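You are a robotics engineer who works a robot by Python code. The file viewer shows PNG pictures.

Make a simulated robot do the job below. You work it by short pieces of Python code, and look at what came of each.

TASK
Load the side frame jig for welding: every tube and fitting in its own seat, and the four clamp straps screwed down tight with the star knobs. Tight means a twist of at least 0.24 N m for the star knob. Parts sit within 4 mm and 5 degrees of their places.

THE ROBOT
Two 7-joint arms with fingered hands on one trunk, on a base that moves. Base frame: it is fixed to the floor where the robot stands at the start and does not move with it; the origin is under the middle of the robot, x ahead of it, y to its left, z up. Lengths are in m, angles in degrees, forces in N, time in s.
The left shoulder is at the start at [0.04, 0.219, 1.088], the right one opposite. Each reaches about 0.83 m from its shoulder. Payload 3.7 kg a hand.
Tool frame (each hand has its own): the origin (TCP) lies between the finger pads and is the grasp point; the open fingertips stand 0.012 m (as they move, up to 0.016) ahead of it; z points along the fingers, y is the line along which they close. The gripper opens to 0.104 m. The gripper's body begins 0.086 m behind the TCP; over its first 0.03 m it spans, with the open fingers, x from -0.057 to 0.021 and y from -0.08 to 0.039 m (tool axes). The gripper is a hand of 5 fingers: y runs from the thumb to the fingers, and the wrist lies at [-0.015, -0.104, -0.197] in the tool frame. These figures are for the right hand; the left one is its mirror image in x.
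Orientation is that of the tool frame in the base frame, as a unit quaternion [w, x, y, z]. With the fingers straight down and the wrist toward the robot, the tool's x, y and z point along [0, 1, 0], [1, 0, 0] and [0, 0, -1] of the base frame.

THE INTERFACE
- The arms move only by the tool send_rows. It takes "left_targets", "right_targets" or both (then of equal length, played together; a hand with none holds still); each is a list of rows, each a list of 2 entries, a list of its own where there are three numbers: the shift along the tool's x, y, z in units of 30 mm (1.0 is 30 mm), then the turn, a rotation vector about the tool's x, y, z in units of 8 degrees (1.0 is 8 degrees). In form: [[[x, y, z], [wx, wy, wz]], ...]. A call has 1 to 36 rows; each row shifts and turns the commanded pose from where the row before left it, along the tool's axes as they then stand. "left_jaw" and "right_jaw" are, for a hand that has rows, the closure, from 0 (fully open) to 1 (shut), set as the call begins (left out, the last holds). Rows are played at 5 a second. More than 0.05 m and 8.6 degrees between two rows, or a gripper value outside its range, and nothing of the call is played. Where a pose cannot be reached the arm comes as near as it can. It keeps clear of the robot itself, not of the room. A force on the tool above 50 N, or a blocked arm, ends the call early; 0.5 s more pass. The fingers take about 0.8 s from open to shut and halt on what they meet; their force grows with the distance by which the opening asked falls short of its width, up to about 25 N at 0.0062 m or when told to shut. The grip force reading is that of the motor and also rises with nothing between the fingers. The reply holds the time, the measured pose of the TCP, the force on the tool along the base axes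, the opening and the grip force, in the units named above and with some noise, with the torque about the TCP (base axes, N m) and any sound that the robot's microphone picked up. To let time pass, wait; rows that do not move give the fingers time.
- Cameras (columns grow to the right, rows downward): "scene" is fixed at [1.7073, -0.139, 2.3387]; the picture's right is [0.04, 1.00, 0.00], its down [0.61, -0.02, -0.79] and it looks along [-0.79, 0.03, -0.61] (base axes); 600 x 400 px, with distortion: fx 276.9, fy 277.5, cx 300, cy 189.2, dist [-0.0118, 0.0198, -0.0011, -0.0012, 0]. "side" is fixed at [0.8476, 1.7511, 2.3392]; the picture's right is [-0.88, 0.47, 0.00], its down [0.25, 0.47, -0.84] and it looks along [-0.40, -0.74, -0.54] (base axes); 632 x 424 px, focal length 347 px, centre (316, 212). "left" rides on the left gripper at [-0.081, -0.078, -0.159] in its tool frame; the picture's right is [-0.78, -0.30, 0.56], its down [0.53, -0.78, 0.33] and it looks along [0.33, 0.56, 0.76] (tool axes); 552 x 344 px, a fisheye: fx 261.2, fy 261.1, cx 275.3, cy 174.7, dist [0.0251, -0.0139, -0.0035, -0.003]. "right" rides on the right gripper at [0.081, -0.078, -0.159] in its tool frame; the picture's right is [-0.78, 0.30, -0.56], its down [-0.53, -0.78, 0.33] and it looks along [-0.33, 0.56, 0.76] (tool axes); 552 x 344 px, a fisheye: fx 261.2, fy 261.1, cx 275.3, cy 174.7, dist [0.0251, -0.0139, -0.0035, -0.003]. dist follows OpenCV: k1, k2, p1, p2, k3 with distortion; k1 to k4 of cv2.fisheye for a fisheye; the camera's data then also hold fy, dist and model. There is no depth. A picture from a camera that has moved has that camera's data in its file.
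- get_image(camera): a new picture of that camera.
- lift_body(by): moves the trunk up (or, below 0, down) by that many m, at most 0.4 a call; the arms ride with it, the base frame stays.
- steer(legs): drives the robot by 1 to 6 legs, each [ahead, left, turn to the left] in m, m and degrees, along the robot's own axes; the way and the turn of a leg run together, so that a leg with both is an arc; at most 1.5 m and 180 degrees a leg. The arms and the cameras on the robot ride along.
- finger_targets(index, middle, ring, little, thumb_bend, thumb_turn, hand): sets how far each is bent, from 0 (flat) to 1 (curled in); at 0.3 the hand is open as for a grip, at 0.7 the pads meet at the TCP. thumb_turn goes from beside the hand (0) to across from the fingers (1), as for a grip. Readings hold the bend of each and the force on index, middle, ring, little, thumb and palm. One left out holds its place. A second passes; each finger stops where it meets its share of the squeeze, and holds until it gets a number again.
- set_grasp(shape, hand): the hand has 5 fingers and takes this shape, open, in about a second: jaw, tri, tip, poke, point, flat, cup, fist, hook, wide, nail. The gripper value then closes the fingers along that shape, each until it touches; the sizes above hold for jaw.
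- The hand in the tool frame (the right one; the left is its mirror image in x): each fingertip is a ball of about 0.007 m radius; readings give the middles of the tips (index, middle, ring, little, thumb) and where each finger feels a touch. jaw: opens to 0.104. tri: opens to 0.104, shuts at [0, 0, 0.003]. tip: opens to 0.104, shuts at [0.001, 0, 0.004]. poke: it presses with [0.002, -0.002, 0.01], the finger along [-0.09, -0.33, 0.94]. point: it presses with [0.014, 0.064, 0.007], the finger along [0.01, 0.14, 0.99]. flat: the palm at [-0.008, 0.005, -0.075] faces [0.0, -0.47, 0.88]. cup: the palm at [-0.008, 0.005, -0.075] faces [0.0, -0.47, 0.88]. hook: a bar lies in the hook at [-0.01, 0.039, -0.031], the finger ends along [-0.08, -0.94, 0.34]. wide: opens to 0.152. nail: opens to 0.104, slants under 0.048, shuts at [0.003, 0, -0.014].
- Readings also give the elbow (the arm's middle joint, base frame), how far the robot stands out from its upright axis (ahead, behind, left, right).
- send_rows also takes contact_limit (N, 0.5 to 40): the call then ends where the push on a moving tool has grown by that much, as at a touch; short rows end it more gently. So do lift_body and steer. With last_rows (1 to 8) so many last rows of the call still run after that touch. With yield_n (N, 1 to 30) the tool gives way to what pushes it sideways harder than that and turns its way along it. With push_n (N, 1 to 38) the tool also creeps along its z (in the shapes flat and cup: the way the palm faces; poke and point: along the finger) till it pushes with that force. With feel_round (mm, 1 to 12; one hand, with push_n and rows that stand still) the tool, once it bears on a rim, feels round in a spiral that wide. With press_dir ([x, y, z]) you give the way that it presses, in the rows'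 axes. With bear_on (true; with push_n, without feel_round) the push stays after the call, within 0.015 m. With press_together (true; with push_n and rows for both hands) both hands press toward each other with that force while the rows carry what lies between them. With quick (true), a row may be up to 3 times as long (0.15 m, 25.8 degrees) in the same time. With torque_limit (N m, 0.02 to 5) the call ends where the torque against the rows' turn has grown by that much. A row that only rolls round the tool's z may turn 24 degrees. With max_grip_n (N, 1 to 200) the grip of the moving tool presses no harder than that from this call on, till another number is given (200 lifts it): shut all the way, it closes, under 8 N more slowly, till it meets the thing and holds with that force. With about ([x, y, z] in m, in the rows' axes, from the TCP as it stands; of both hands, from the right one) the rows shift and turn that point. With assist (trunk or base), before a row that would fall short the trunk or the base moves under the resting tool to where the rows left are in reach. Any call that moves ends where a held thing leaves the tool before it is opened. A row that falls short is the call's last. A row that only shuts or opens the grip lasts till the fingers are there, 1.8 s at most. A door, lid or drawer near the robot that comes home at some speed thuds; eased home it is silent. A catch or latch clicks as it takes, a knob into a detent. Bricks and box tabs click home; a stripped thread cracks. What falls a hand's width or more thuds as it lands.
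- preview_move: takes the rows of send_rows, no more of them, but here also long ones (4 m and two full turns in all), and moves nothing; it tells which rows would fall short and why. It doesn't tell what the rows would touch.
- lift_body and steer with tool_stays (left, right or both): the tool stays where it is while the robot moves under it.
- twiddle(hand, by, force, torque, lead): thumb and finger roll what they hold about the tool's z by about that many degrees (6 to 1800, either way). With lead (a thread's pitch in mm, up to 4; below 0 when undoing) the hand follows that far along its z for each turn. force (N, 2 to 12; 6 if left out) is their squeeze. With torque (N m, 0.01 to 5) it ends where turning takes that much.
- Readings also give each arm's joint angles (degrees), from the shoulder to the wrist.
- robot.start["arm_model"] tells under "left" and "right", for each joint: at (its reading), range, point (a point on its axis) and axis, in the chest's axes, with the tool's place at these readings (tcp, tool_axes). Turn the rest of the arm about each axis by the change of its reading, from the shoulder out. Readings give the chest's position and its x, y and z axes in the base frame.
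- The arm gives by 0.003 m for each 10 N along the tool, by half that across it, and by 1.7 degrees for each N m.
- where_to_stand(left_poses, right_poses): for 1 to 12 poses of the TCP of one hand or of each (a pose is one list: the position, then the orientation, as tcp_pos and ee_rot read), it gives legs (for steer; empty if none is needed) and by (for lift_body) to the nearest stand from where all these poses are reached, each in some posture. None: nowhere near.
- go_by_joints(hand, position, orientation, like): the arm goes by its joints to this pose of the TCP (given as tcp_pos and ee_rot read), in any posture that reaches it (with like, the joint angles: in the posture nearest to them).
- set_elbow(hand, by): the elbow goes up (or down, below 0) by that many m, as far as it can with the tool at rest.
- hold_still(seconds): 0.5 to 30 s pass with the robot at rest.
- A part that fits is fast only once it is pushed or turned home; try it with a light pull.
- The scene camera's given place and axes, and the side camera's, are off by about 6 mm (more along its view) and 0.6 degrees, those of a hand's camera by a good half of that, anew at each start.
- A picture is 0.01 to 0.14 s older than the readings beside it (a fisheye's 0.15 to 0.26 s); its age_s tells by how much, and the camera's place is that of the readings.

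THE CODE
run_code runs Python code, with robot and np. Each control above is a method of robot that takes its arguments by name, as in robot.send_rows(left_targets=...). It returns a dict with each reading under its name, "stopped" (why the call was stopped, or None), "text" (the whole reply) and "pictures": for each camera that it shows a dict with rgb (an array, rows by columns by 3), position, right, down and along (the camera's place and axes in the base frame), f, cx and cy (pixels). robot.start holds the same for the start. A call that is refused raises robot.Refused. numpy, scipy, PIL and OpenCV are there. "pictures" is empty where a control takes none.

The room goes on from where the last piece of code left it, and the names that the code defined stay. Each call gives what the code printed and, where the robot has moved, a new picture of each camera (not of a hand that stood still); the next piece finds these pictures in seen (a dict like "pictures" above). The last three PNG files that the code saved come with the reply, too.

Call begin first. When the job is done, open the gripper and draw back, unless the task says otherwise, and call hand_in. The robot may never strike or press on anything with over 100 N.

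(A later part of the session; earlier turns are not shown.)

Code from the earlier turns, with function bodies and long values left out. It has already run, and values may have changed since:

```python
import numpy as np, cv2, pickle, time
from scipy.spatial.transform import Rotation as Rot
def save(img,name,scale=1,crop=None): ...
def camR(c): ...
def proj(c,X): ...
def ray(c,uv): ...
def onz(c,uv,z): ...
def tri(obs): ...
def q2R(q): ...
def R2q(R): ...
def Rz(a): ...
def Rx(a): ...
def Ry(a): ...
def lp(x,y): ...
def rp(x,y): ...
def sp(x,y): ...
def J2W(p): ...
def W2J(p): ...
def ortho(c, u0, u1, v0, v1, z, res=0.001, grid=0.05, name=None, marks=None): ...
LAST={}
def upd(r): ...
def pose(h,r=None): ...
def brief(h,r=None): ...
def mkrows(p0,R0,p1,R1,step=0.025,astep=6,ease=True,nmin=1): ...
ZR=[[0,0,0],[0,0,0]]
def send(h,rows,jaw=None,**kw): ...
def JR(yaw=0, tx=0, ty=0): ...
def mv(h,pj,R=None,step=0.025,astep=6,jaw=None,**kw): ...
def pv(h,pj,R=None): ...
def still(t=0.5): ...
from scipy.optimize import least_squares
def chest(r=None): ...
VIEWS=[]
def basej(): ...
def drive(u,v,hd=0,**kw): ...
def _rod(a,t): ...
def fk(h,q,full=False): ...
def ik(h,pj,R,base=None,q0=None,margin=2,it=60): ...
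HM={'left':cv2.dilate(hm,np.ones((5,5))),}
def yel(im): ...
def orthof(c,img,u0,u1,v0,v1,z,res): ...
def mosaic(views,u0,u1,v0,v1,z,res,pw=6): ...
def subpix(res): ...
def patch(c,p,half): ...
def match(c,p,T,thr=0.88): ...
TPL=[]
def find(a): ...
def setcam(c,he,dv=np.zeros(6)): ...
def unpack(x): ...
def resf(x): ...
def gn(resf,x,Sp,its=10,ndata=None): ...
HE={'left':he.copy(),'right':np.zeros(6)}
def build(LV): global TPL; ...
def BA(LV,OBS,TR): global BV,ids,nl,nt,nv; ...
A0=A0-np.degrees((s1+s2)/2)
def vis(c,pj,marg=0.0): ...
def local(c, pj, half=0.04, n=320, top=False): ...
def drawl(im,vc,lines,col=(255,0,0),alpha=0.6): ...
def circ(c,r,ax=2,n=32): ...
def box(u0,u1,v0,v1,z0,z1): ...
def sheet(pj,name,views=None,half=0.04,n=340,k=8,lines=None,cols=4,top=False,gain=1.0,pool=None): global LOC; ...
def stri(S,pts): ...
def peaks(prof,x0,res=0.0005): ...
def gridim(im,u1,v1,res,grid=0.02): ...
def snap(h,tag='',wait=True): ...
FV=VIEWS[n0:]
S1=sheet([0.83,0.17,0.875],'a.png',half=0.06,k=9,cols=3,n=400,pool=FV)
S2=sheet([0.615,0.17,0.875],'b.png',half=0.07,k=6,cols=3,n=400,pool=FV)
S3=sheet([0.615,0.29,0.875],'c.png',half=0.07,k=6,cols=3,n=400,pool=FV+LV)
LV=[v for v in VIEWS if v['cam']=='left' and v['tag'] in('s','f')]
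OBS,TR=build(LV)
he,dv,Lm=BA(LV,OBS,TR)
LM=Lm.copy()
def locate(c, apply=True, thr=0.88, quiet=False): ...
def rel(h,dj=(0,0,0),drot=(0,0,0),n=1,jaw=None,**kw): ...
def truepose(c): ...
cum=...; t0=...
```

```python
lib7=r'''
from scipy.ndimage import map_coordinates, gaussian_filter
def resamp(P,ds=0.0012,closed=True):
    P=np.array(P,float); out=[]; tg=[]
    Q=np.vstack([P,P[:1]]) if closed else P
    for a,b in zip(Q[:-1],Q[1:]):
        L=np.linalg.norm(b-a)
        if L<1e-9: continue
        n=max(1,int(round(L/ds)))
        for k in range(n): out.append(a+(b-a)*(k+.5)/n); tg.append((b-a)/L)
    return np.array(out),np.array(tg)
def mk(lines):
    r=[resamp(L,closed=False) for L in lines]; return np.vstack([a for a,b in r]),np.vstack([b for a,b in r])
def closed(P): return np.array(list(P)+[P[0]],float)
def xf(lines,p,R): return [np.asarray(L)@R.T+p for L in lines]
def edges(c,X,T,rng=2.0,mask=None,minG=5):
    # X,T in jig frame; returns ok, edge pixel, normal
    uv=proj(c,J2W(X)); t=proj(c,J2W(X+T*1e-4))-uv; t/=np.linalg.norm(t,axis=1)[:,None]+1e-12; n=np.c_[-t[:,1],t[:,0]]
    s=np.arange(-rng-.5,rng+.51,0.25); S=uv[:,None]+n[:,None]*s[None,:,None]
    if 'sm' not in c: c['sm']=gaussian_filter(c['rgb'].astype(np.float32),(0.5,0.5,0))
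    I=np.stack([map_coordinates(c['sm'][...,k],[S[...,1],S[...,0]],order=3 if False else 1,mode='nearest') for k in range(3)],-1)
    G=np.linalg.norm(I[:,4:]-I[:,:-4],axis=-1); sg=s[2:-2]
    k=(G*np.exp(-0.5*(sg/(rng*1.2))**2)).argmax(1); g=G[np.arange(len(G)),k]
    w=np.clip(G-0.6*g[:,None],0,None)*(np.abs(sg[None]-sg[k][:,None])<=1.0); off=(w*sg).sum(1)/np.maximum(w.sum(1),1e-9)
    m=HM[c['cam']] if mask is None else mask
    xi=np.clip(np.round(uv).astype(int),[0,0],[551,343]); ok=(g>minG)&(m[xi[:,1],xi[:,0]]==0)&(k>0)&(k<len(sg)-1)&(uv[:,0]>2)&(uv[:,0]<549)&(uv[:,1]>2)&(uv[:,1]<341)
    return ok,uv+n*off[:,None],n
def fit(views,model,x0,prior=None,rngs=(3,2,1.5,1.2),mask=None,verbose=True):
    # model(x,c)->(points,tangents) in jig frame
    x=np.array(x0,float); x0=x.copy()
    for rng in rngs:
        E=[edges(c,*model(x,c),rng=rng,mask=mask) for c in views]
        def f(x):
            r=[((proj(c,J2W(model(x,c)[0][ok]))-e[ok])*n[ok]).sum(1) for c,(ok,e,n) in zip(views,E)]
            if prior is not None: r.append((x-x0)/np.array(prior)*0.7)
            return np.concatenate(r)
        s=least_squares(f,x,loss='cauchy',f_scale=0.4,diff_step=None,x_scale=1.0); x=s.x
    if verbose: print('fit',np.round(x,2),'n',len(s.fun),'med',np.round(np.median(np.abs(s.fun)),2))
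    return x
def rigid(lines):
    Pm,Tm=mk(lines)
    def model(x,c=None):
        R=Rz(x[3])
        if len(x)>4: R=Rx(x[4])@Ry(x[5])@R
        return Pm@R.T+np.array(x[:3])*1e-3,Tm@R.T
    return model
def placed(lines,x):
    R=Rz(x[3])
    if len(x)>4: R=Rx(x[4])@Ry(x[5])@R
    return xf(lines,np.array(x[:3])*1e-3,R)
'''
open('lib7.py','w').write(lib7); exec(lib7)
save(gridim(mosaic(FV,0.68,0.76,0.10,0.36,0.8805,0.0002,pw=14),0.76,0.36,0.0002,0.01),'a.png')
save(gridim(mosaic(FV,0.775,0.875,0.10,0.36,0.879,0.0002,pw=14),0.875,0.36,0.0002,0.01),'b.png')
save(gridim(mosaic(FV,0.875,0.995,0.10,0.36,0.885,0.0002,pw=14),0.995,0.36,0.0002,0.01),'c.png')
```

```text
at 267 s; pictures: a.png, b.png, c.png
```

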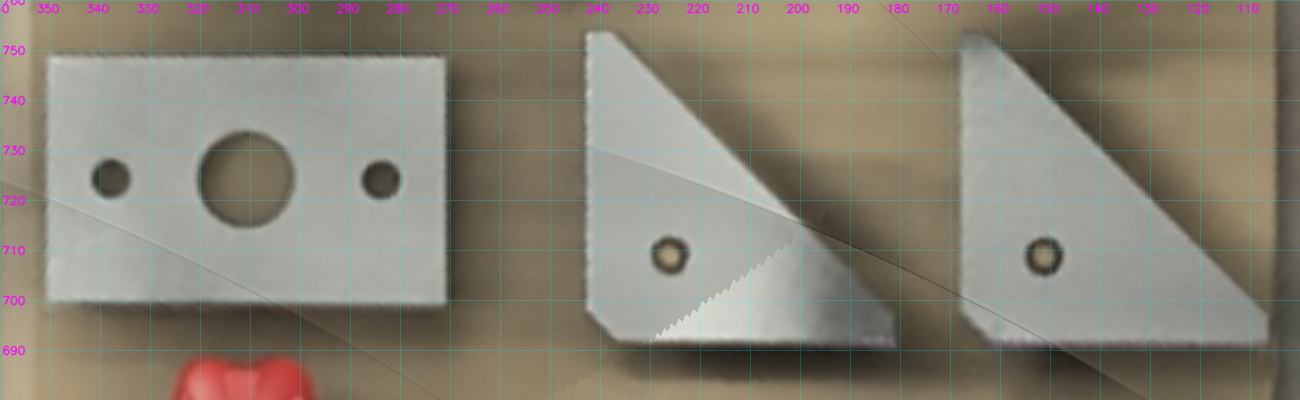

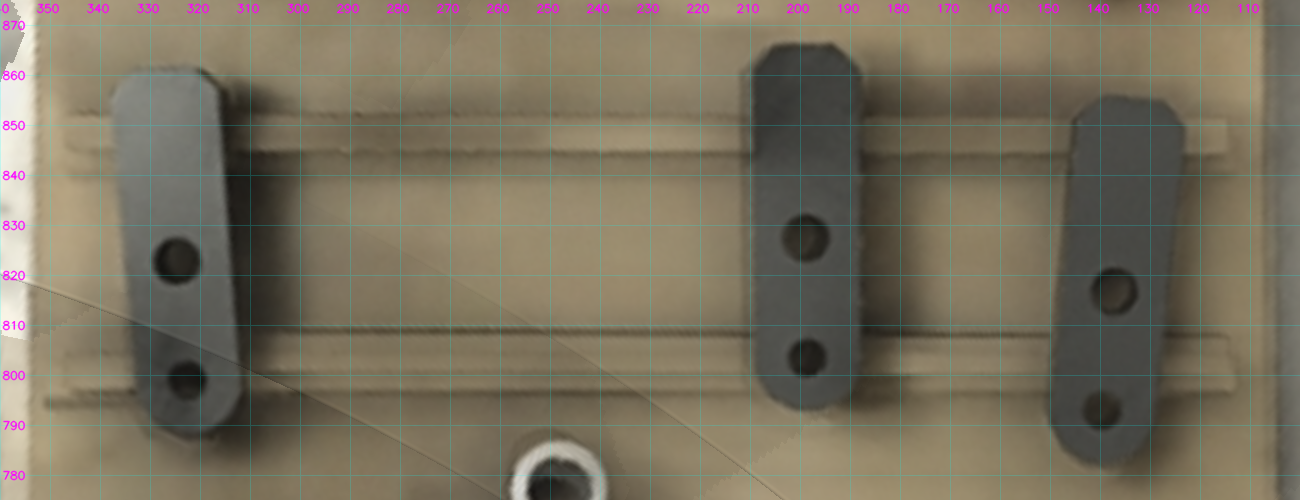

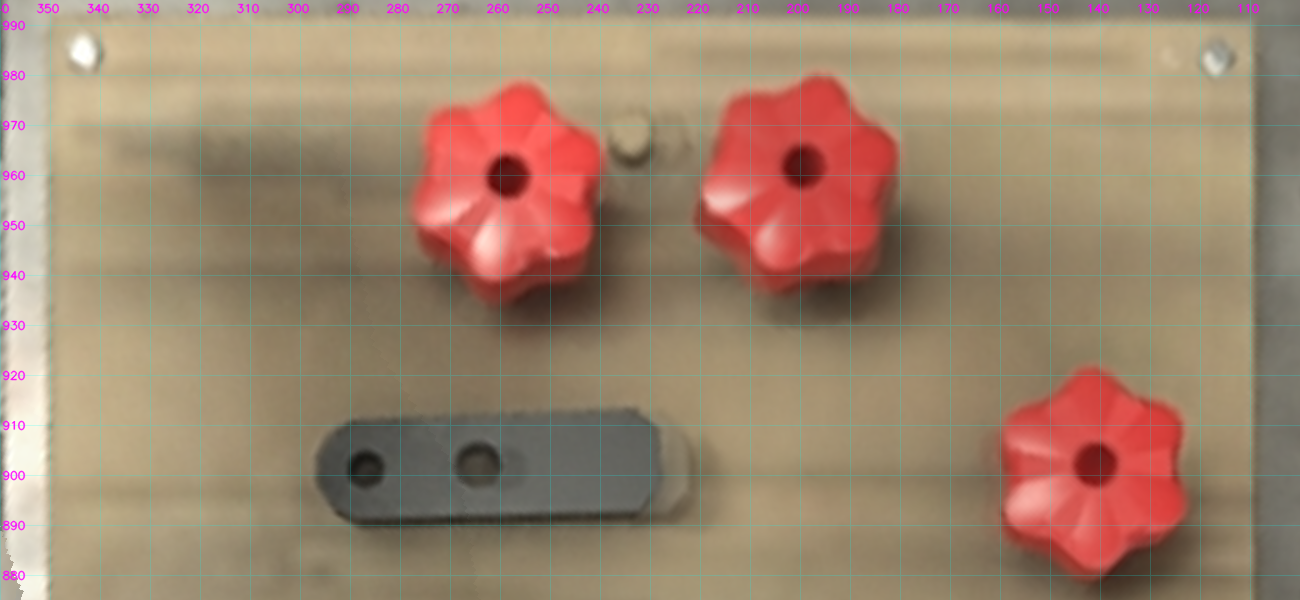

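```python
mm=1e-3
def P3(L,z=0): return np.array([(a*mm,b*mm,z*mm) for a,b in L])
GUS=[closed(P3([(-17,11),(-11,17),(45,17),(45,12),(-12,-45),(-17,-45)])),circ([0,0,0],3.9*mm,n=16)]
PLT=[closed(P3([(-25,-40),(-25,40),(25,40),(25,-40)])),circ([0,0,0],9.8*mm),circ([0,27*mm,0],3.9*mm,n=16),circ([0,-27*mm,0],3.9*mm,n=16)]
STR=[closed(P3([(34,-11),(39,-6),(39,6),(34,11)]+[(-24+11*np.cos(t),11*np.sin(t)) for t in np.radians(np.arange(90,271,15))])),circ([0,0,0],4.8*mm,n=16),circ([-24*mm,0,0],3.9*mm,n=16)]
def near(pj,k=5,pool=None,el=50):
    cs=[c for c in (pool or LV) if vis(c,pj) and (c['position'][2]-pj[2])/np.linalg.norm(c['position']-J2W(pj))>np.sin(np.radians(el))]
    cs.sort(key=lambda c:np.linalg.norm(c['position']-J2W(pj))); return cs[:k]
PARTS={}
for nm,md,x0 in [('g1',GUS,[709,226,880.5,0]),('g2',GUS,[709,151,880.5,0]),('plate',PLT,[724,310.7,880.5,0]),('s1',STR,[823,324.6,879,4]),('s2',STR,[827.4,198.8,879,0.5]),('s3',STR,[816.8,137.2,879,-6]),('s4',STR,[905.7,264.9,869,-88])]:
    vs=near(np.array(x0[:3])*mm,6); print(nm,[c['id'] for c in vs],end=' '); PARTS[nm]=fit(vs,rigid(md),x0,rngs=(1.5,1.2,1.0))
S1=sheet([0.72,0.24,0.88],'a.png',views=[46,51,47,48],half=0.08,cols=2,n=560,lines=placed(GUS,PARTS['g1'])+placed(GUS,PARTS['g2'])+placed(PLT,PARTS['plate']))
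S2=sheet([0.905,0.265,0.87],'b.png',views=[42,44,46,48],half=0.05,cols=2,n=460,lines=placed(STR,PARTS['s4'])+placed(STR,PARTS['s4']-[0,0,8,0]))
```

```text
g1 [44, 46, 47, 51, 5, 50] fit [708.88 226.09 879.95  -0.27] n 1034 med 0.25
g2 [45, 47, 46, 5, 49, 53] fit [708.55 151.11 880.36  -0.13] n 1106 med 0.21
plate [44, 51, 46, 50, 48, 2] fit [724.24 310.88 879.27  -0.01] n 1651 med 0.22
s1 [42, 44, 51, 46, 3, 4] fit [823.03 324.64 878.33   4.29] n 893 med 0.27
s2 [43, 42, 45, 44, 4, 3] fit [827.58 198.9  878.35   0.3 ] n 1109 med 0.2
s3 [43, 45, 4, 44, 52, 47] fit [817.01 137.14 878.42  -6.15] n 1116 med 0.24
s4 [42, 43, 44, 45, 4, 3] fit [906.1  264.53 869.84 -87.67] n 1037 med 0.17
at 267 s; pictures: a.png, b.png
```

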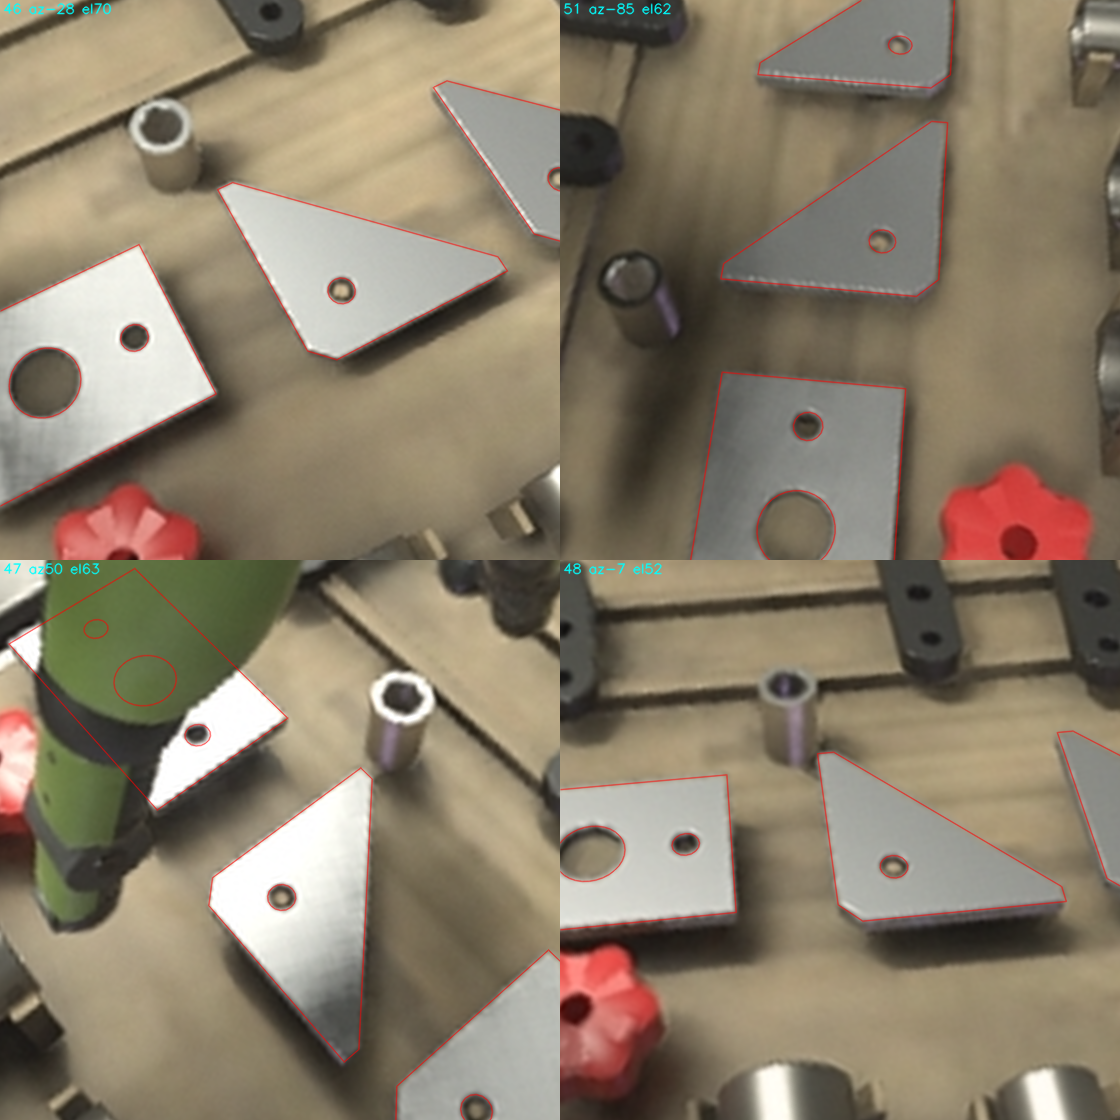

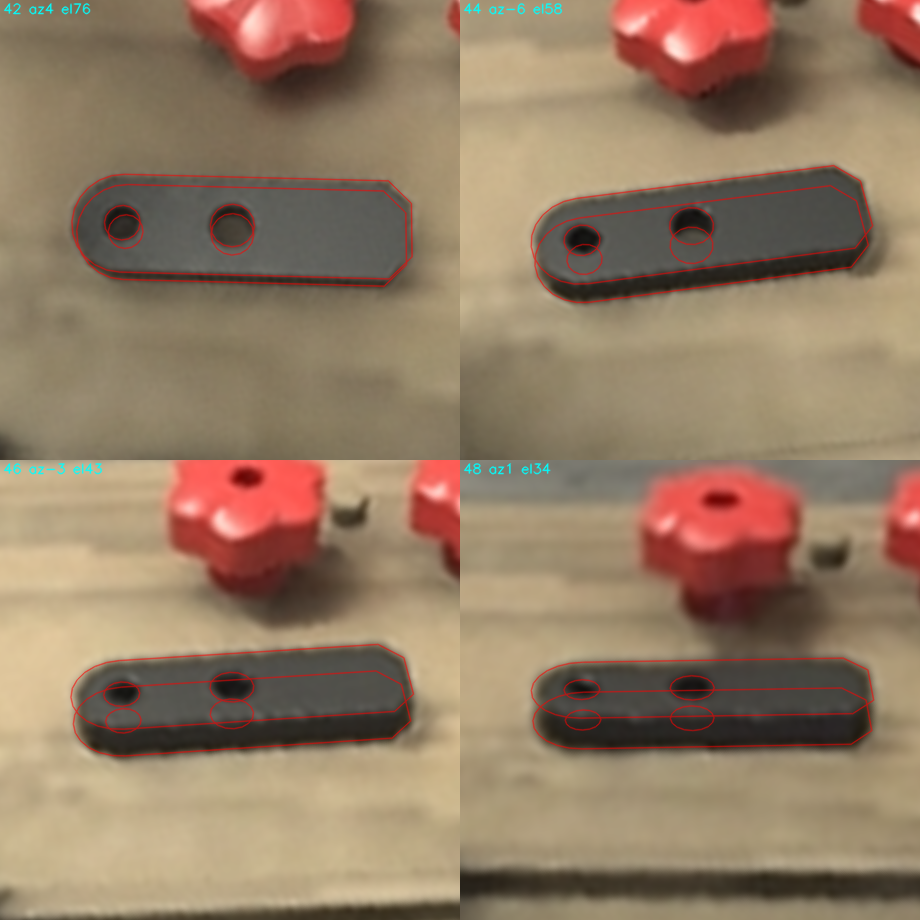

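```python
def sil(a,b,r,c,n=8):
    a=np.array(a,float); b=np.array(b,float); ax=(b-a)/np.linalg.norm(b-a); d=W2J(c['position'])-a; d-=ax*(d@ax); D=np.linalg.norm(d); d/=D; s=np.cross(ax,d)
    k=r/D; t=np.linspace(0,1,n)[:,None]
    return [a+t*(b-a)+r*(k*d+sg*np.sqrt(1-k*k)*s) for sg in(1,-1)],ax
def cpts(c0,r,ax=2,n=24):
    P=circ(c0,r,ax,n)[:-1]; T=np.cross(np.eye(3)[ax],P-np.array(c0))/r; return P,T
def vcyl(u,v,r,z0,z1,c,top=True,n=12,nc=24):
    Ls,ax=sil([u*mm,v*mm,z0*mm],[u*mm,v*mm,z1*mm],r*mm,c,n); P=np.vstack(Ls); T=np.tile(ax,(len(P),1))
    if top: a,b=cpts([u*mm,v*mm,z1*mm],r*mm,2,nc); P=np.vstack([P,a]); T=np.vstack([T,b])
    return P,T
CL={}
for nm,h,s in [('C1',(793.9,38.2),(793.5,14.3)),('C2',(905.5,-218),(881.5,-218)),('C3',(601.4,-241),(625.4,-241)),('C4',(753.5,-356.5),(753.5,-380.5))]:
    vs=near(np.array([*h,890])*mm,10,el=35); print(nm,[c['id'] for c in vs])
    a=fit(vs,lambda x,c:vcyl(x[0],x[1],x[2],866,x[3],c,n=24),[*h,7.5,901],rngs=(3,2,1.5,1))
    b=fit(vs,lambda x,c:vcyl(x[0],x[1],x[2],870,905,c,False,n=24),[*s,3.5],rngs=(3,2,1.5,1))
    CL[nm]=(a,b)
GP={}
for nm,h in [('G1',(686.9,-375.1)),('G2',(820,-375.1))]:
    vs=near(np.array([*h,887])*mm,10,el=45)
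    GP[nm]=fit(vs,lambda x,c:vcyl(x[0],x[1],x[2],866,x[3],c,n=10,nc=48),[*h,12.5,887],rngs=(2,1.5,1))
def clamplines(nm):
    a,b=CL[nm]
    return [circ([a[0]*mm,a[1]*mm,z*mm],r*mm) for z,r in((863,a[2]),(a[3],a[2]),(913,3))]+[circ([b[0]*mm,b[1]*mm,z*mm],r*mm) for z,r in((863,3.5),(909,4),(922,4))]
S1=sheet([0.89,-0.218,0.90],'a.png',half=0.04,lines=clamplines('C2'))
S2=sheet([0.61,-0.241,0.90],'b.png',half=0.04,lines=clamplines('C3'))
S3=sheet([0.822,-0.377,0.89],'c.png',half=0.025)
```

```text
C1 [52, 45, 53, 4, 9, 47, 8, 5, 49, 7]
fit [793.73  38.13   7.89 900.89] n 681 med 0.17
fit [793.52  14.2    3.6 ] n 370 med 0.2
C2 [10, 14, 31, 9, 30, 35, 20, 11, 36, 8]
fit [ 905.6  -218.78    7.89  901.  ] n 674 med 0.18
fit [ 881.78 -218.61    3.55] n 427 med 0.19
C3 [13, 27, 29, 28, 11, 12, 32, 31]
fit [ 601.53 -238.65    7.88  900.82] n 543 med 0.2
fit [ 625.79 -238.78    3.56] n 296 med 0.22
C4 [35, 34, 16, 30, 14, 26, 32, 31, 36, 17]
fit [ 753.5  -356.67    7.93  900.81] n 694 med 0.16
fit [ 753.36 -380.72    3.74] n 461 med 0.19
fit [ 686.85 -374.9    12.69  887.04] n 647 med 0.24
code26:5: RuntimeWarning: invalid value encountered in sqrt
  return [a+t*(b-a)+r*(k*d+sg*np.sqrt(1-k*k)*s) for sg in(1,-1)],ax
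<string>:26: RuntimeWarning: invalid value encountered in cast
fit [ 819.92 -375.02   12.79  887.37] n 617 med 0.22
at 267 s; pictures: a.png, b.png, c.png
```

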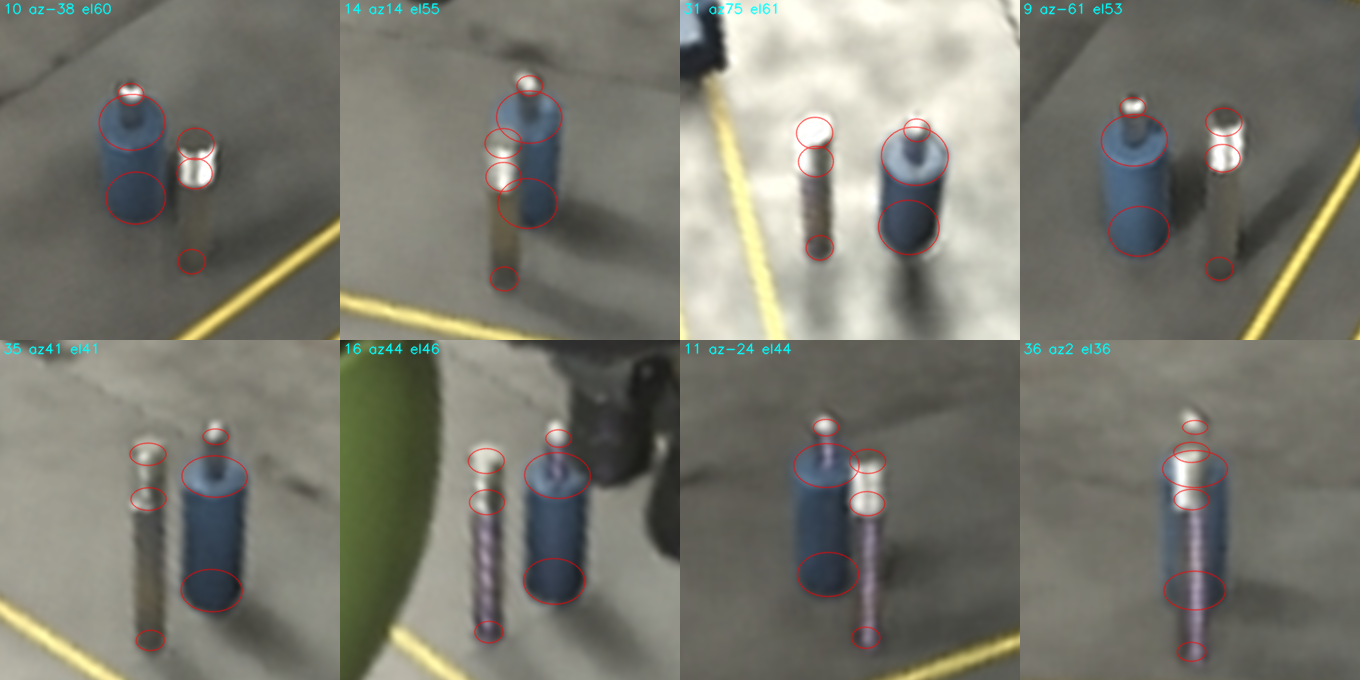

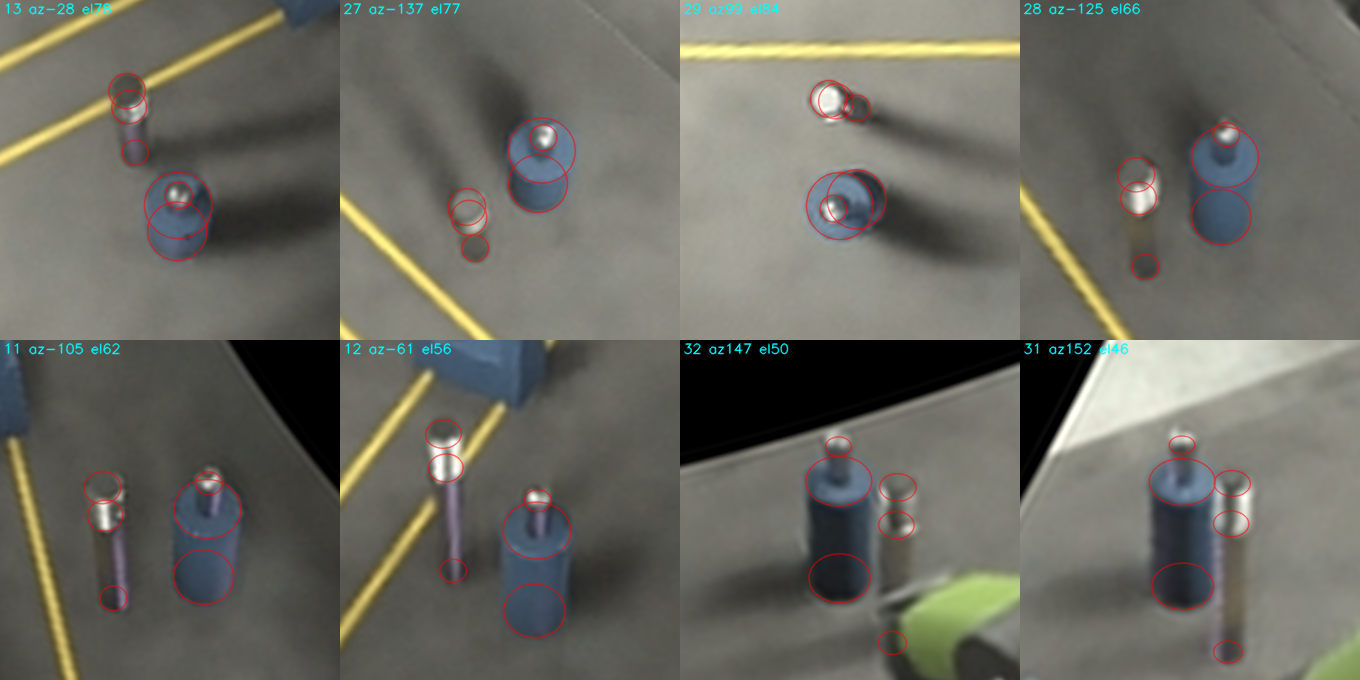

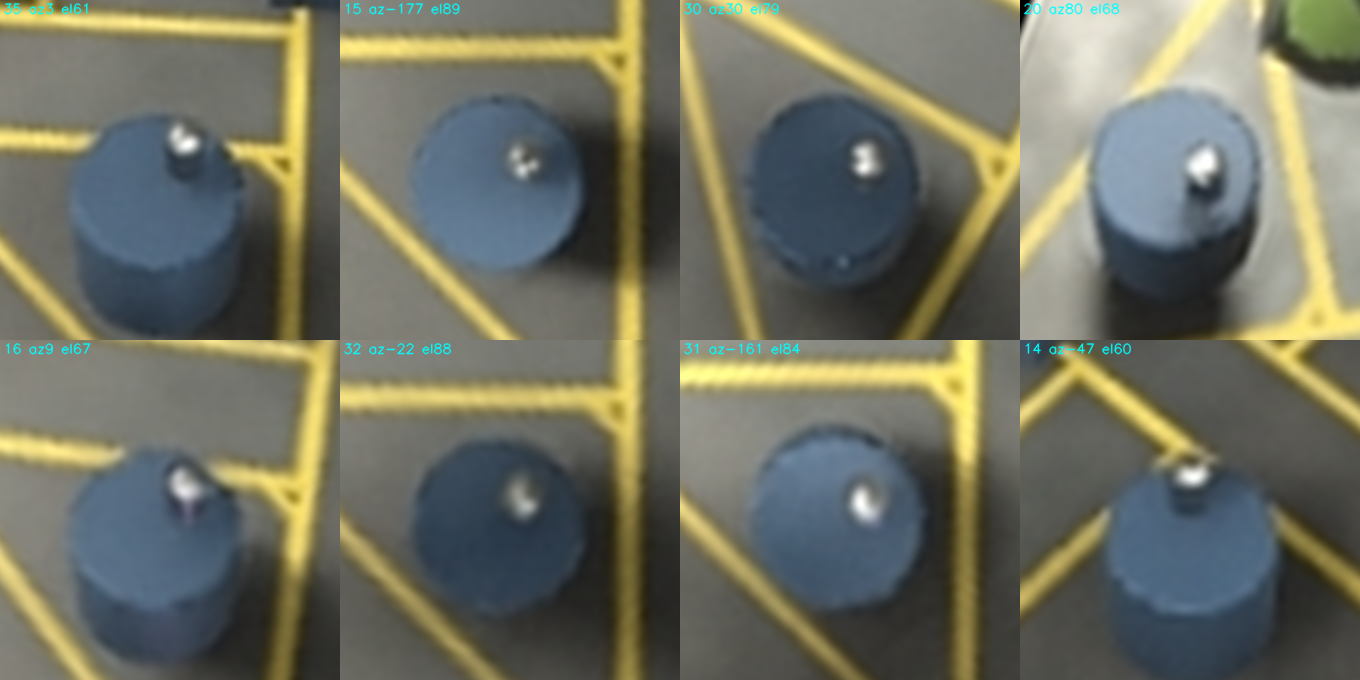

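```python
lib8=r'''
CMD={}
def resync(h='left'):
    p,R=pose(h); CMD[h]={'p':p,'R':R,'Pp':1.0,'Pr':0.04}
def kal(h,dist=0,ang=0):
    s=CMD[h]; p,R=pose(h)
    s['Pp']+=(0.003*dist*1e3)**2+0.01; s['Pr']+=0.0005+(0.002*ang)**2
    if np.linalg.norm(p-s['p'])>0.005 or np.degrees(Rot.from_matrix(s['R'].T@R).magnitude())>1.5:
        print('off the command by',np.round(W2J(p-s['p'])*1e3,1),'mm',np.round(np.degrees(Rot.from_matrix(s['R'].T@R).magnitude()),1),'deg'); resync(h); return
    K=s['Pp']/(s['Pp']+1.0); s['p']=s['p']+K*(p-s['p']); s['Pp']*=1-K
    K=s['Pr']/(s['Pr']+0.04); s['R']=s['R']@Rot.from_rotvec(K*Rot.from_matrix(s['R'].T@R).as_rotvec()).as_matrix(); s['Pr']*=1-K
def go(pj,R=None,step=0.025,astep=6,jaw=None,h='left',free=True,show=True,**kw):
    s=CMD[h]; R1=s['R'] if R is None else R; p1=J2W(pj)
    dist=np.linalg.norm(p1-s['p']); ang=np.degrees(Rot.from_matrix(s['R'].T@R1).magnitude())
    r=send(h,mkrows(s['p'],s['R'],p1,R1,step,astep),jaw,**kw)
    if r['stopped']: resync(h)
    else:
        s['p']=p1; s['R']=R1
        if free and (dist>0.0012 or ang>0.5): kal(h,dist,ang)
    if show: brief(h)
    return r
def cj(h='left'): return W2J(CMD[h]['p'])
def gor(d,R=None,**kw): return go(cj(kw.get('h','left'))+np.array(d,float),R,**kw)
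def jaw(j,h='left',n=2,**kw):
    r=send(h,[ZR]*n,jaw=j,**kw); print('open',r[h+'_opening'],'grip',r[h+'_grip_force'],'ff',r[h+'_finger forces'],'F',r[h+'_wrist_force'],'tips',np.round(np.array(r[h+'_fingertips'])*1e3,1).tolist()); return r
def opn(w): return float(np.clip(1-w/104.,0,1))
def shape(s,h='left'): return upd(robot.set_grasp(shape=s,hand=h))
_drive=drive
def drive(u,v,hd=0,**kw):
    r=_drive(u,v,hd,**kw); still(0.5); resync('left'); resync('right'); return r
def force(h='left',t=0.6):
    r=still(t); F=W2J(r[h+'_wrist_force']); T=W2J(r[h+'_torque']); return F,T
'''
open('lib8.py','w').write(lib8); exec(lib8)
resync('left'); resync('right')
shape('tri')
go([0.724,0.311,0.97],JR(-90),jaw=opn(94))
go([0.7242,0.3109,0.915],JR(-90))
c=snap('left','g'); print(LAST['left_joint angles'],LAST['left_fingertips'])
x=fit([c],rigid(PLT),PARTS['plate'],prior=[5,5,0.01,3])
S1=sheet([0.724,0.311,0.88],'a.png',views=[c],half=0.08,n=700,lines=placed(PLT,x))
```

```text
left J [722.6 311.1 970.3] yaw -89.8 tilt 0.0 F [0.9, -0.1, 0.6] T [-0.03, 0.02, 0.0] open 0.0953 grip 0.1 stop None t 272.4
left J [723.6 309.7 914.7] yaw -89.8 tilt 0.0 F [0.7, -0.5, 0.3] T [-0.02, -0.02, -0.01] open 0.0953 grip 0.0 stop None t 273.9
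[78.6, 56.8, -90.0, 72.1, 124.6, -71.6, -84.0] [[-0.0078, 0.054, 0.0036], [0.0089, 0.0553, 0.0037], [0.0247, -0.0066, -0.0557], [0.0372, -0.0077, -0.0609], [0.0002, -0.0545, 0.0029]]
fit [724.5  311.48 879.27   0.39] n 250 med 0.32
at 274 s; pictures: scene, left, side, a.png
```

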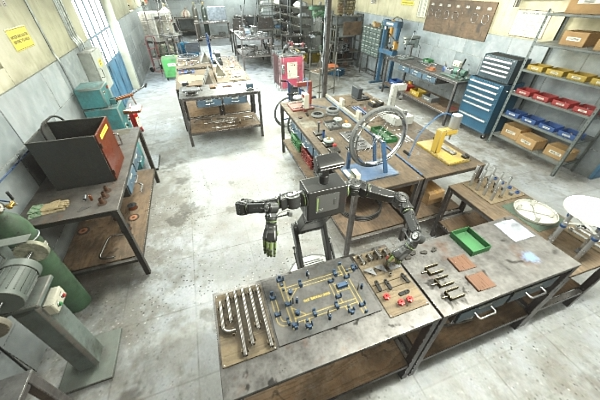

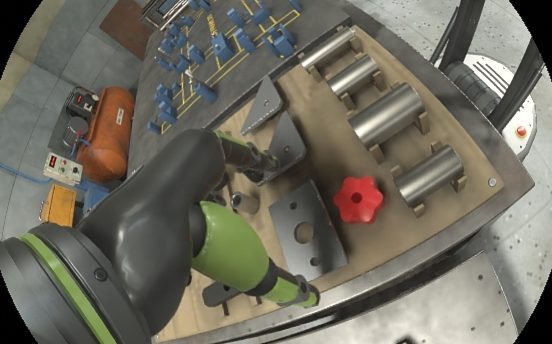

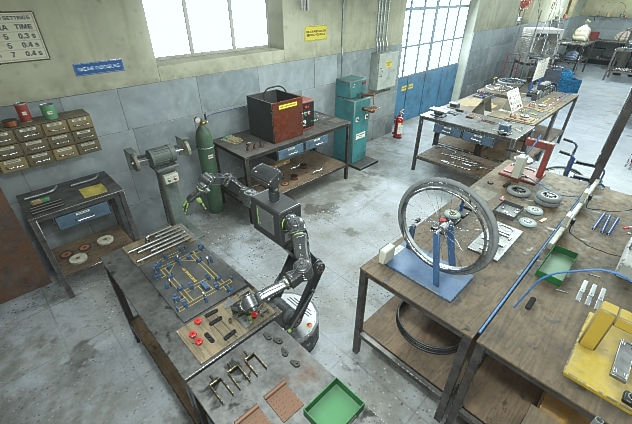

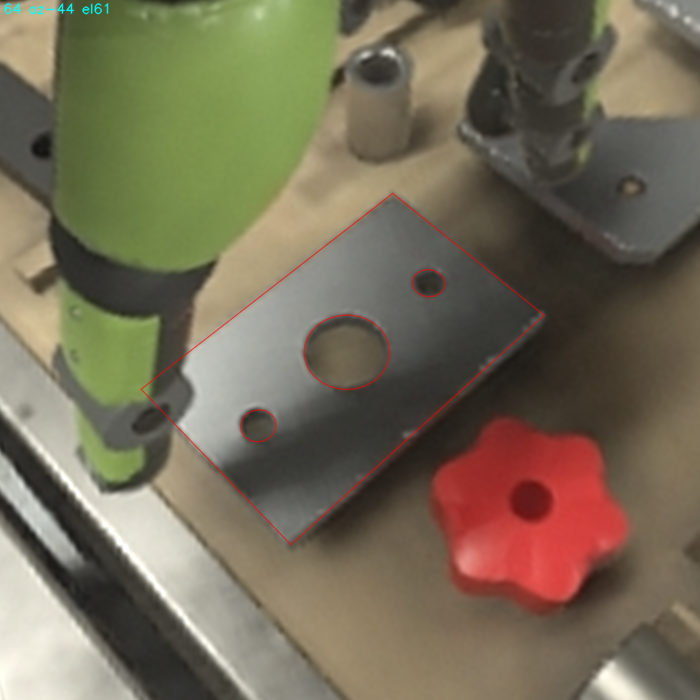

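```python
go([0.7242,0.3109,0.880],JR(-90),step=0.008,contact_limit=5)
c0=snap('left','g')
jaw(opn(82)); r=jaw(1.0,max_grip_n=12); print(r['text'])
c1=snap('left','g')
x0=fit([c0],rigid(PLT),PARTS['plate'],prior=[5,5,0.01,3])
x1=fit([c1],rigid(PLT),x0,prior=[5,5,0.01,3])
S1=sheet([0.724,0.311,0.88],'a.png',views=[c0,c1],half=0.07,n=640,lines=placed(PLT,x1))
```

```text
left J [723.6 311.  880.9] yaw -89.8 tilt 0.2 F [-0.1, -0.4, -1.1] T [0.04, -0.01, 0.0] open 0.0953 grip 0.1 stop None t 276.3
open 0.0826 grip 0.0 ff [0.1, 0.0, 0.0, 0.0, 0.0, 0.0] F [0.2, 0.1, 0.2] tips [[-7.6, 47.1, 3.9], [8.3, 48.4, 5.0], [24.7, -6.6, -55.7], [37.2, -7.7, -60.9], [-0.8, -48.5, 2.8]]
open 0.0763 grip 12.1 ff [5.7, 4.8, 0.0, 0.1, 11.0, 0.1] F [-0.7, 1.6, -0.8] tips [[-8.0, 44.3, 3.3], [9.0, 45.3, 3.4], [25.3, -6.9, -62.8], [36.4, -7.6, -67.2], [0.3, -44.4, 2.9]]
clock: 279.1
left_tcp_pos: [0.6031, 0.5064, 0.8812]
left_ee_rot: [0.0, 0.99, 0.143, -0.001]
left_wrist_force: [-0.7, 1.6, -0.8]
left_mean force: [-0.04, 0.0, 0.26]
left_torque: [0.05, 0.06, 0.02]
left_opening: 0.0763
left_grip_force: 12.1
left_shape: tri
left_bend: [0.41, 0.41, 1.0, 1.0, 0.4, 0.99]
left_finger forces: [5.7, 4.8, 0.0, 0.1, 11.0, 0.1]
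left_fingertips: [[-0.008, 0.0443, 0.0033], [0.009, 0.0453, 0.0034], [0.0253, -0.0069, -0.0628], [0.0364, -0.0076, -0.0672], [0.0003, -0.0444, 0.0029]]
left_touch: [[-0.0089, 0.0397, 0.0041], [0.0089, 0.0402, 0.0041], -, -, [-0.0004, -0.0402, 0.0029]]
left_joint angles: [75.0, 54.8, -91.1, 68.8, 125.3, -69.0, -88.3]
left_elbow: [0.3064, 0.5808, 1.16]
right_tcp_pos: [0.6553, -0.2451, 1.1487]
right_ee_rot: [0.001, 0.73, 0.684, 0.001]
right_wrist_force: [1.5, -0.6, -0.2]
right_mean force: [-0.06, -0.19, -0.15]
right_torque: [0.02, 0.0, -0.02]
right_opening: 0.1038
right_grip_force: 0.1
right_shape: jaw
right_bend: [0.3, 0.3, 0.3, 0.3, 0.3, 0.97]
right_finger forces: [0.0, 0.0, 0.0, 0.0, 0.0, 0.0]
right_fingertips: [[0.0052, 0.0572, 0.0034], [-0.0107, 0.0588, 0.0037], [-0.0284, 0.0594, -0.0001], [-0.0431, 0.057, -0.0192], [-0.0002, -0.0581, 0.0012]]
right_joint angles: [103.6, 99.9, -69.6, 130.4, 81.6, -93.0, 47.6]
right_elbow: [0.3735, -0.4445, 1.2109]
left joints allow a turn about the tool's z of: [100.0, -50.0]
trunk travel left (down, up): [-0.445, 0.026]
robot x, y, heading: [0.2149, 0.0672, 16.6]
stands out: [0.558, 0.308, 0.529, 0.602]
chest position: [0.2195, 0.0669, 1.2098]
chest axes: [[0.9577, 0.2878, -0.0014], [-0.2878, 0.9577, 0.0003], [0.0014, 0.0002, 1.0]]
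fit [722.86 311.09 879.27  -0.3 ] n 141 med 0.18
fit [723.67 311.56 879.27  -0.09] n 166 med 0.25
at 280 s; pictures: scene, left, side, a.png
```

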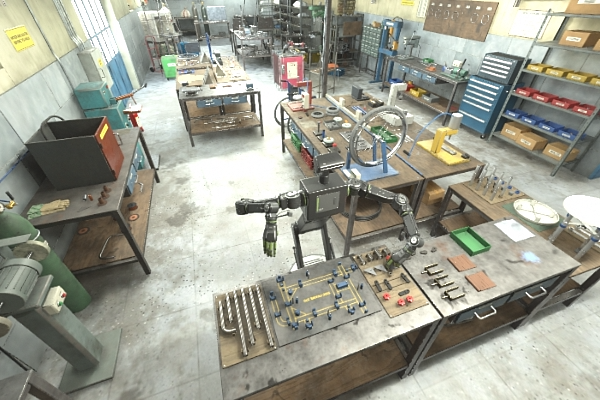

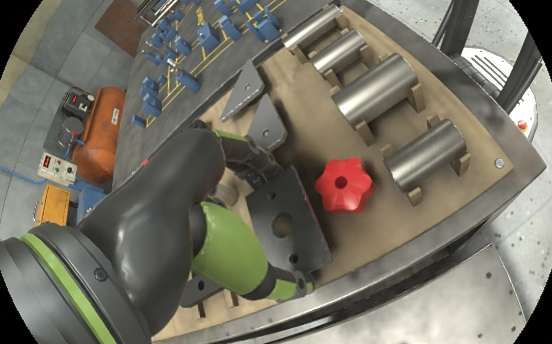

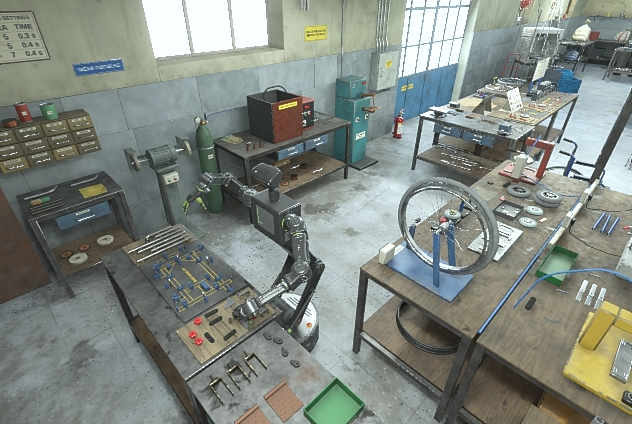

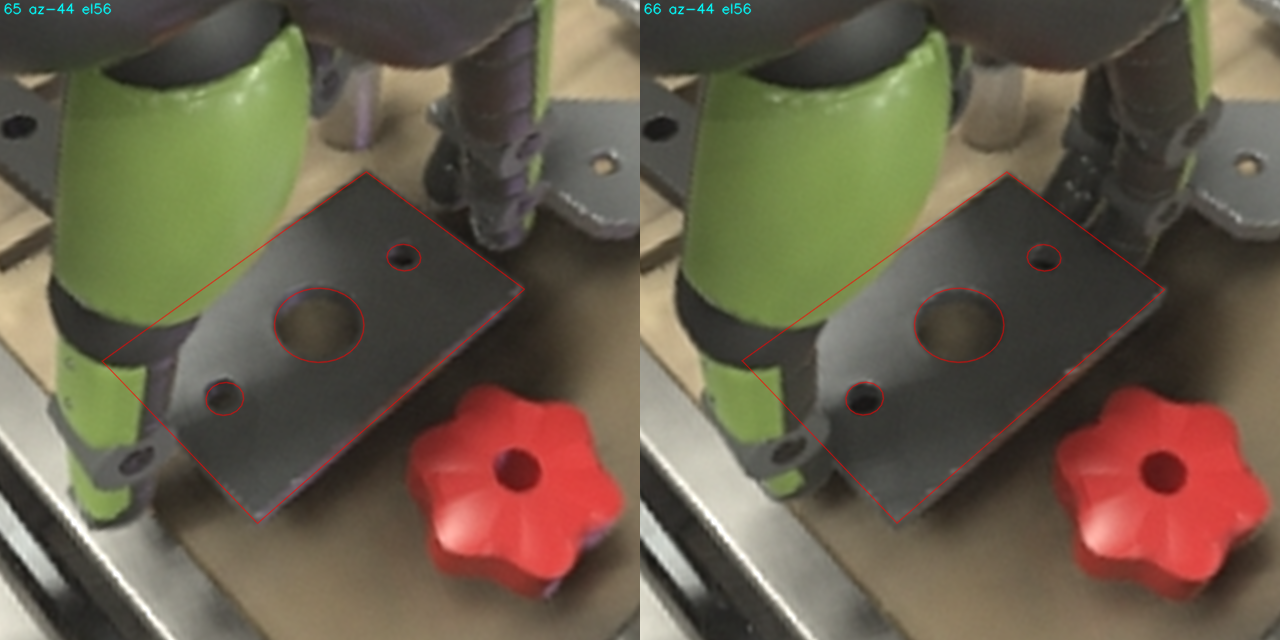

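```python
def force(h='left',t=0.8):
    r=still(t); return np.round(W2J(r[h+'_mean force']),2),np.round(W2J(r[h+'_torque']),2)
def touch(h='left'): return LAST.get(h+'_touch')
def inhand(c,x):
    # part pose x (jig frame, as seen in view c) -> pose in the tool frame
    tp,tR=truepose(c); R=Rz(x[3])
    if len(x)>4: R=Rx(x[4])@Ry(x[5])@R
    return tR.T@(J2W(np.array(x[:3])*mm)-tp), tR.T@Rz(A0)@R
def predict(c,ih):
    tp,tR=truepose(c); p=W2J(tp+tR@ih[0])*1e3; R=Rz(A0).T@tR@ih[1]
    a=Rot.from_matrix(R).as_euler('XYZ',degrees=True); return np.array([*p,a[2],a[0],a[1]])
def toolfor(ih,x):
    R=Rz(x[3])
    if len(x)>4: R=Rx(x[4])@Ry(x[5])@R
    tR=Rz(A0)@R@ih[1].T; return np.array(x[:3])*mm-W2J(tR@ih[0]), tR
ih=inhand(c1,x1); print(ih)
gor([0,0,0.02],step=0.006); print(force(),touch())
gor([0,0,0.07])
go([0.7435,-0.0663,0.97]); go([0.7435,-0.0663,0.915])
c=snap('left','g'); locate(c); xp=predict(c,ih); print(xp,touch())
x=fit([c],rigid(PLT),xp,prior=[3,3,1,3,2,2])
PINS=[circ([0.7435,v,0.896],0.003) for v in(-0.0393,-0.0932)]
S1=sheet(xp[:3]*mm,'a.png',views=[c],half=0.07,n=800,lines=placed(PLT,x)+PINS)
```

```text
(array([ 0.0003, -0.0003,  0.002 ]), array([[ 1.    , -0.0035,  0.0003],
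       [-0.0035, -1.    , -0.002 ],
       [ 0.0003,  0.002 , -1.    ]]))
left J [725.5 312.4 900.5] yaw -90.3 tilt 0.1 F [-0.4, 0.1, -3.2] T [-0.01, 0.0, 0.01] open 0.0776 grip 12.0 stop None t 281.1
(array([ 0.19, -0.15, -1.79]), array([ 0.  ,  0.  , -0.01])) [[-0.0079, 0.04, 0.0043], [0.0091, 0.04, 0.0037], None, None, [-0.0009, -0.0398, 0.0026]]
left J [723.9 310.6 970.9] yaw -90.3 tilt 0.1 F [0.6, -0.4, -1.9] T [-0.03, -0.01, -0.01] open 0.0777 grip 12.2 stop None t 283.4
left J [745.  -63.7 970.4] yaw -90.3 tilt 0.1 F [0.9, 0.1, -2.0] T [0.02, 0.04, 0.01] open 0.0777 grip 12.0 stop None t 288.0
left J [742.3 -67.1 915.2] yaw -90.4 tilt 0.1 F [-0.2, -0.1, -1.9] T [0.01, 0.0, 0.01] open 0.0763 grip 12.3 stop None t 289.4
n 11 tcp err J mm [-0.39 -0.31  0.23] rot [ 0.02 -0.    0.07] res 0.02
[742.2209 -66.9075 913.6041  -0.0188   0.0184  -0.0083] [[-0.008, 0.0395, 0.0045], [0.0091, 0.04, 0.0036], None, None, [-0.0005, -0.0396, 0.0036]]
fit [742.39 -66.27 913.52  -0.07   0.11   0.52] n 193 med 0.24
at 290 s; pictures: scene, left, side, a.png
```

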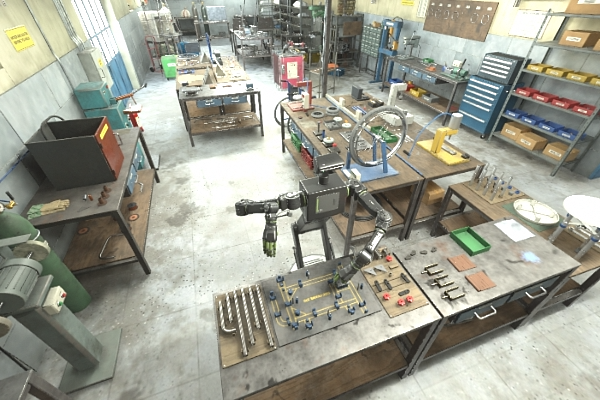

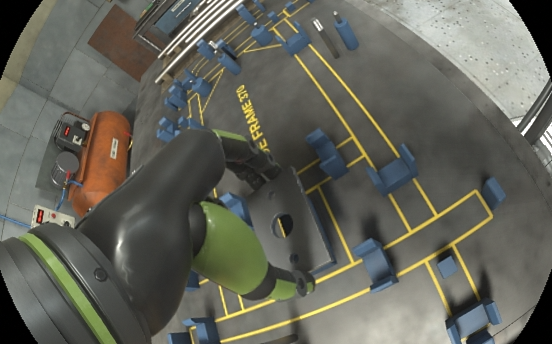

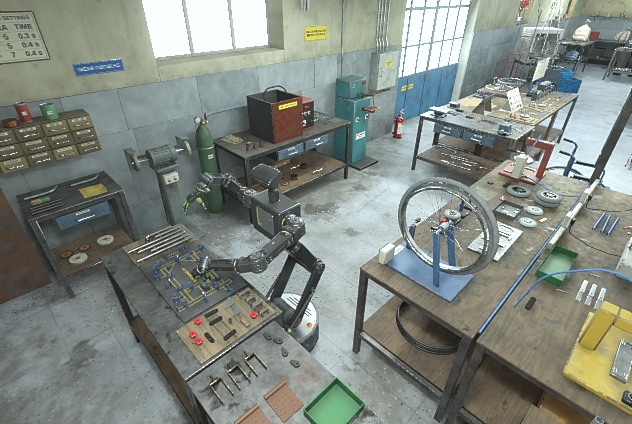

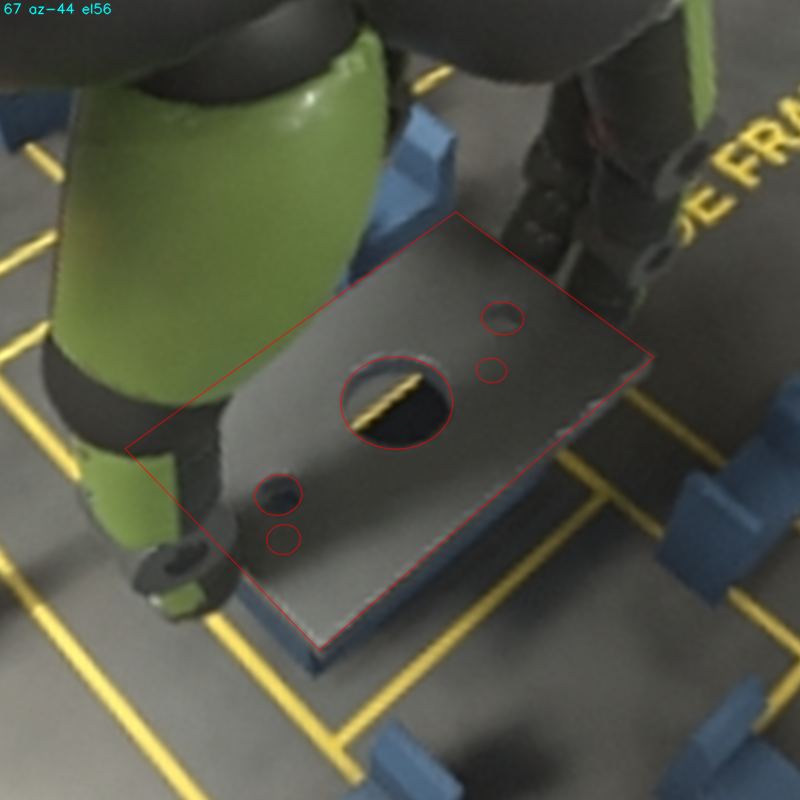

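```python
go([0.7433,-0.0668,0.906],JR(-90),step=0.005)
go([0.7433,-0.0668,0.890],JR(-90),step=0.002,contact_limit=4,free=False)
print(force(),touch())
c=snap('left','g'); locate(c); xp=predict(c,ih); print(xp)
S1=sheet(xp[:3]*mm,'a.png',views=[c],half=0.07,n=800,lines=placed(PLT,[743.5,-66.25,893,0]))
```

```text
left J [743.7 -65.7 906.8] yaw -90.3 tilt 0.1 F [0.7, 0.0, -1.9] T [0.02, 0.0, 0.04] open 0.0763 grip 12.0 stop None t 290.7
STOPPED: stopped in row 10 (left hand): the force on the tool changed by as much as was asked; the commanded pose now lies on the row's line, as far along as the tool got
left J [742.5 -68.  894.7] yaw -89.8 tilt 0.2 F [0.2, 1.9, -1.0] T [-0.03, -0.02, -0.01] open 0.0772 grip 12.0 stop stopped in row 10 (left hand): the force on the tool changed by as much as was asked; the commanded pose now lies on the row's line, as far along as the tool got t 293.2
(array([1.32, 2.07, 0.01]), array([-0.02, -0.03, -0.02])) [[-0.0085, 0.0404, 0.0043], [0.0079, 0.0399, 0.0032], None, None, [0.0001, -0.0396, 0.0024]]
n 10 tcp err J mm [-0.8   0.07 -0.42] rot [ 0.01 -0.02  0.02] res 0.06
[741.7744 -67.6725 892.1431   0.5054  -0.0974   0.1071]
at 295 s; pictures: scene, left, side, a.png
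```

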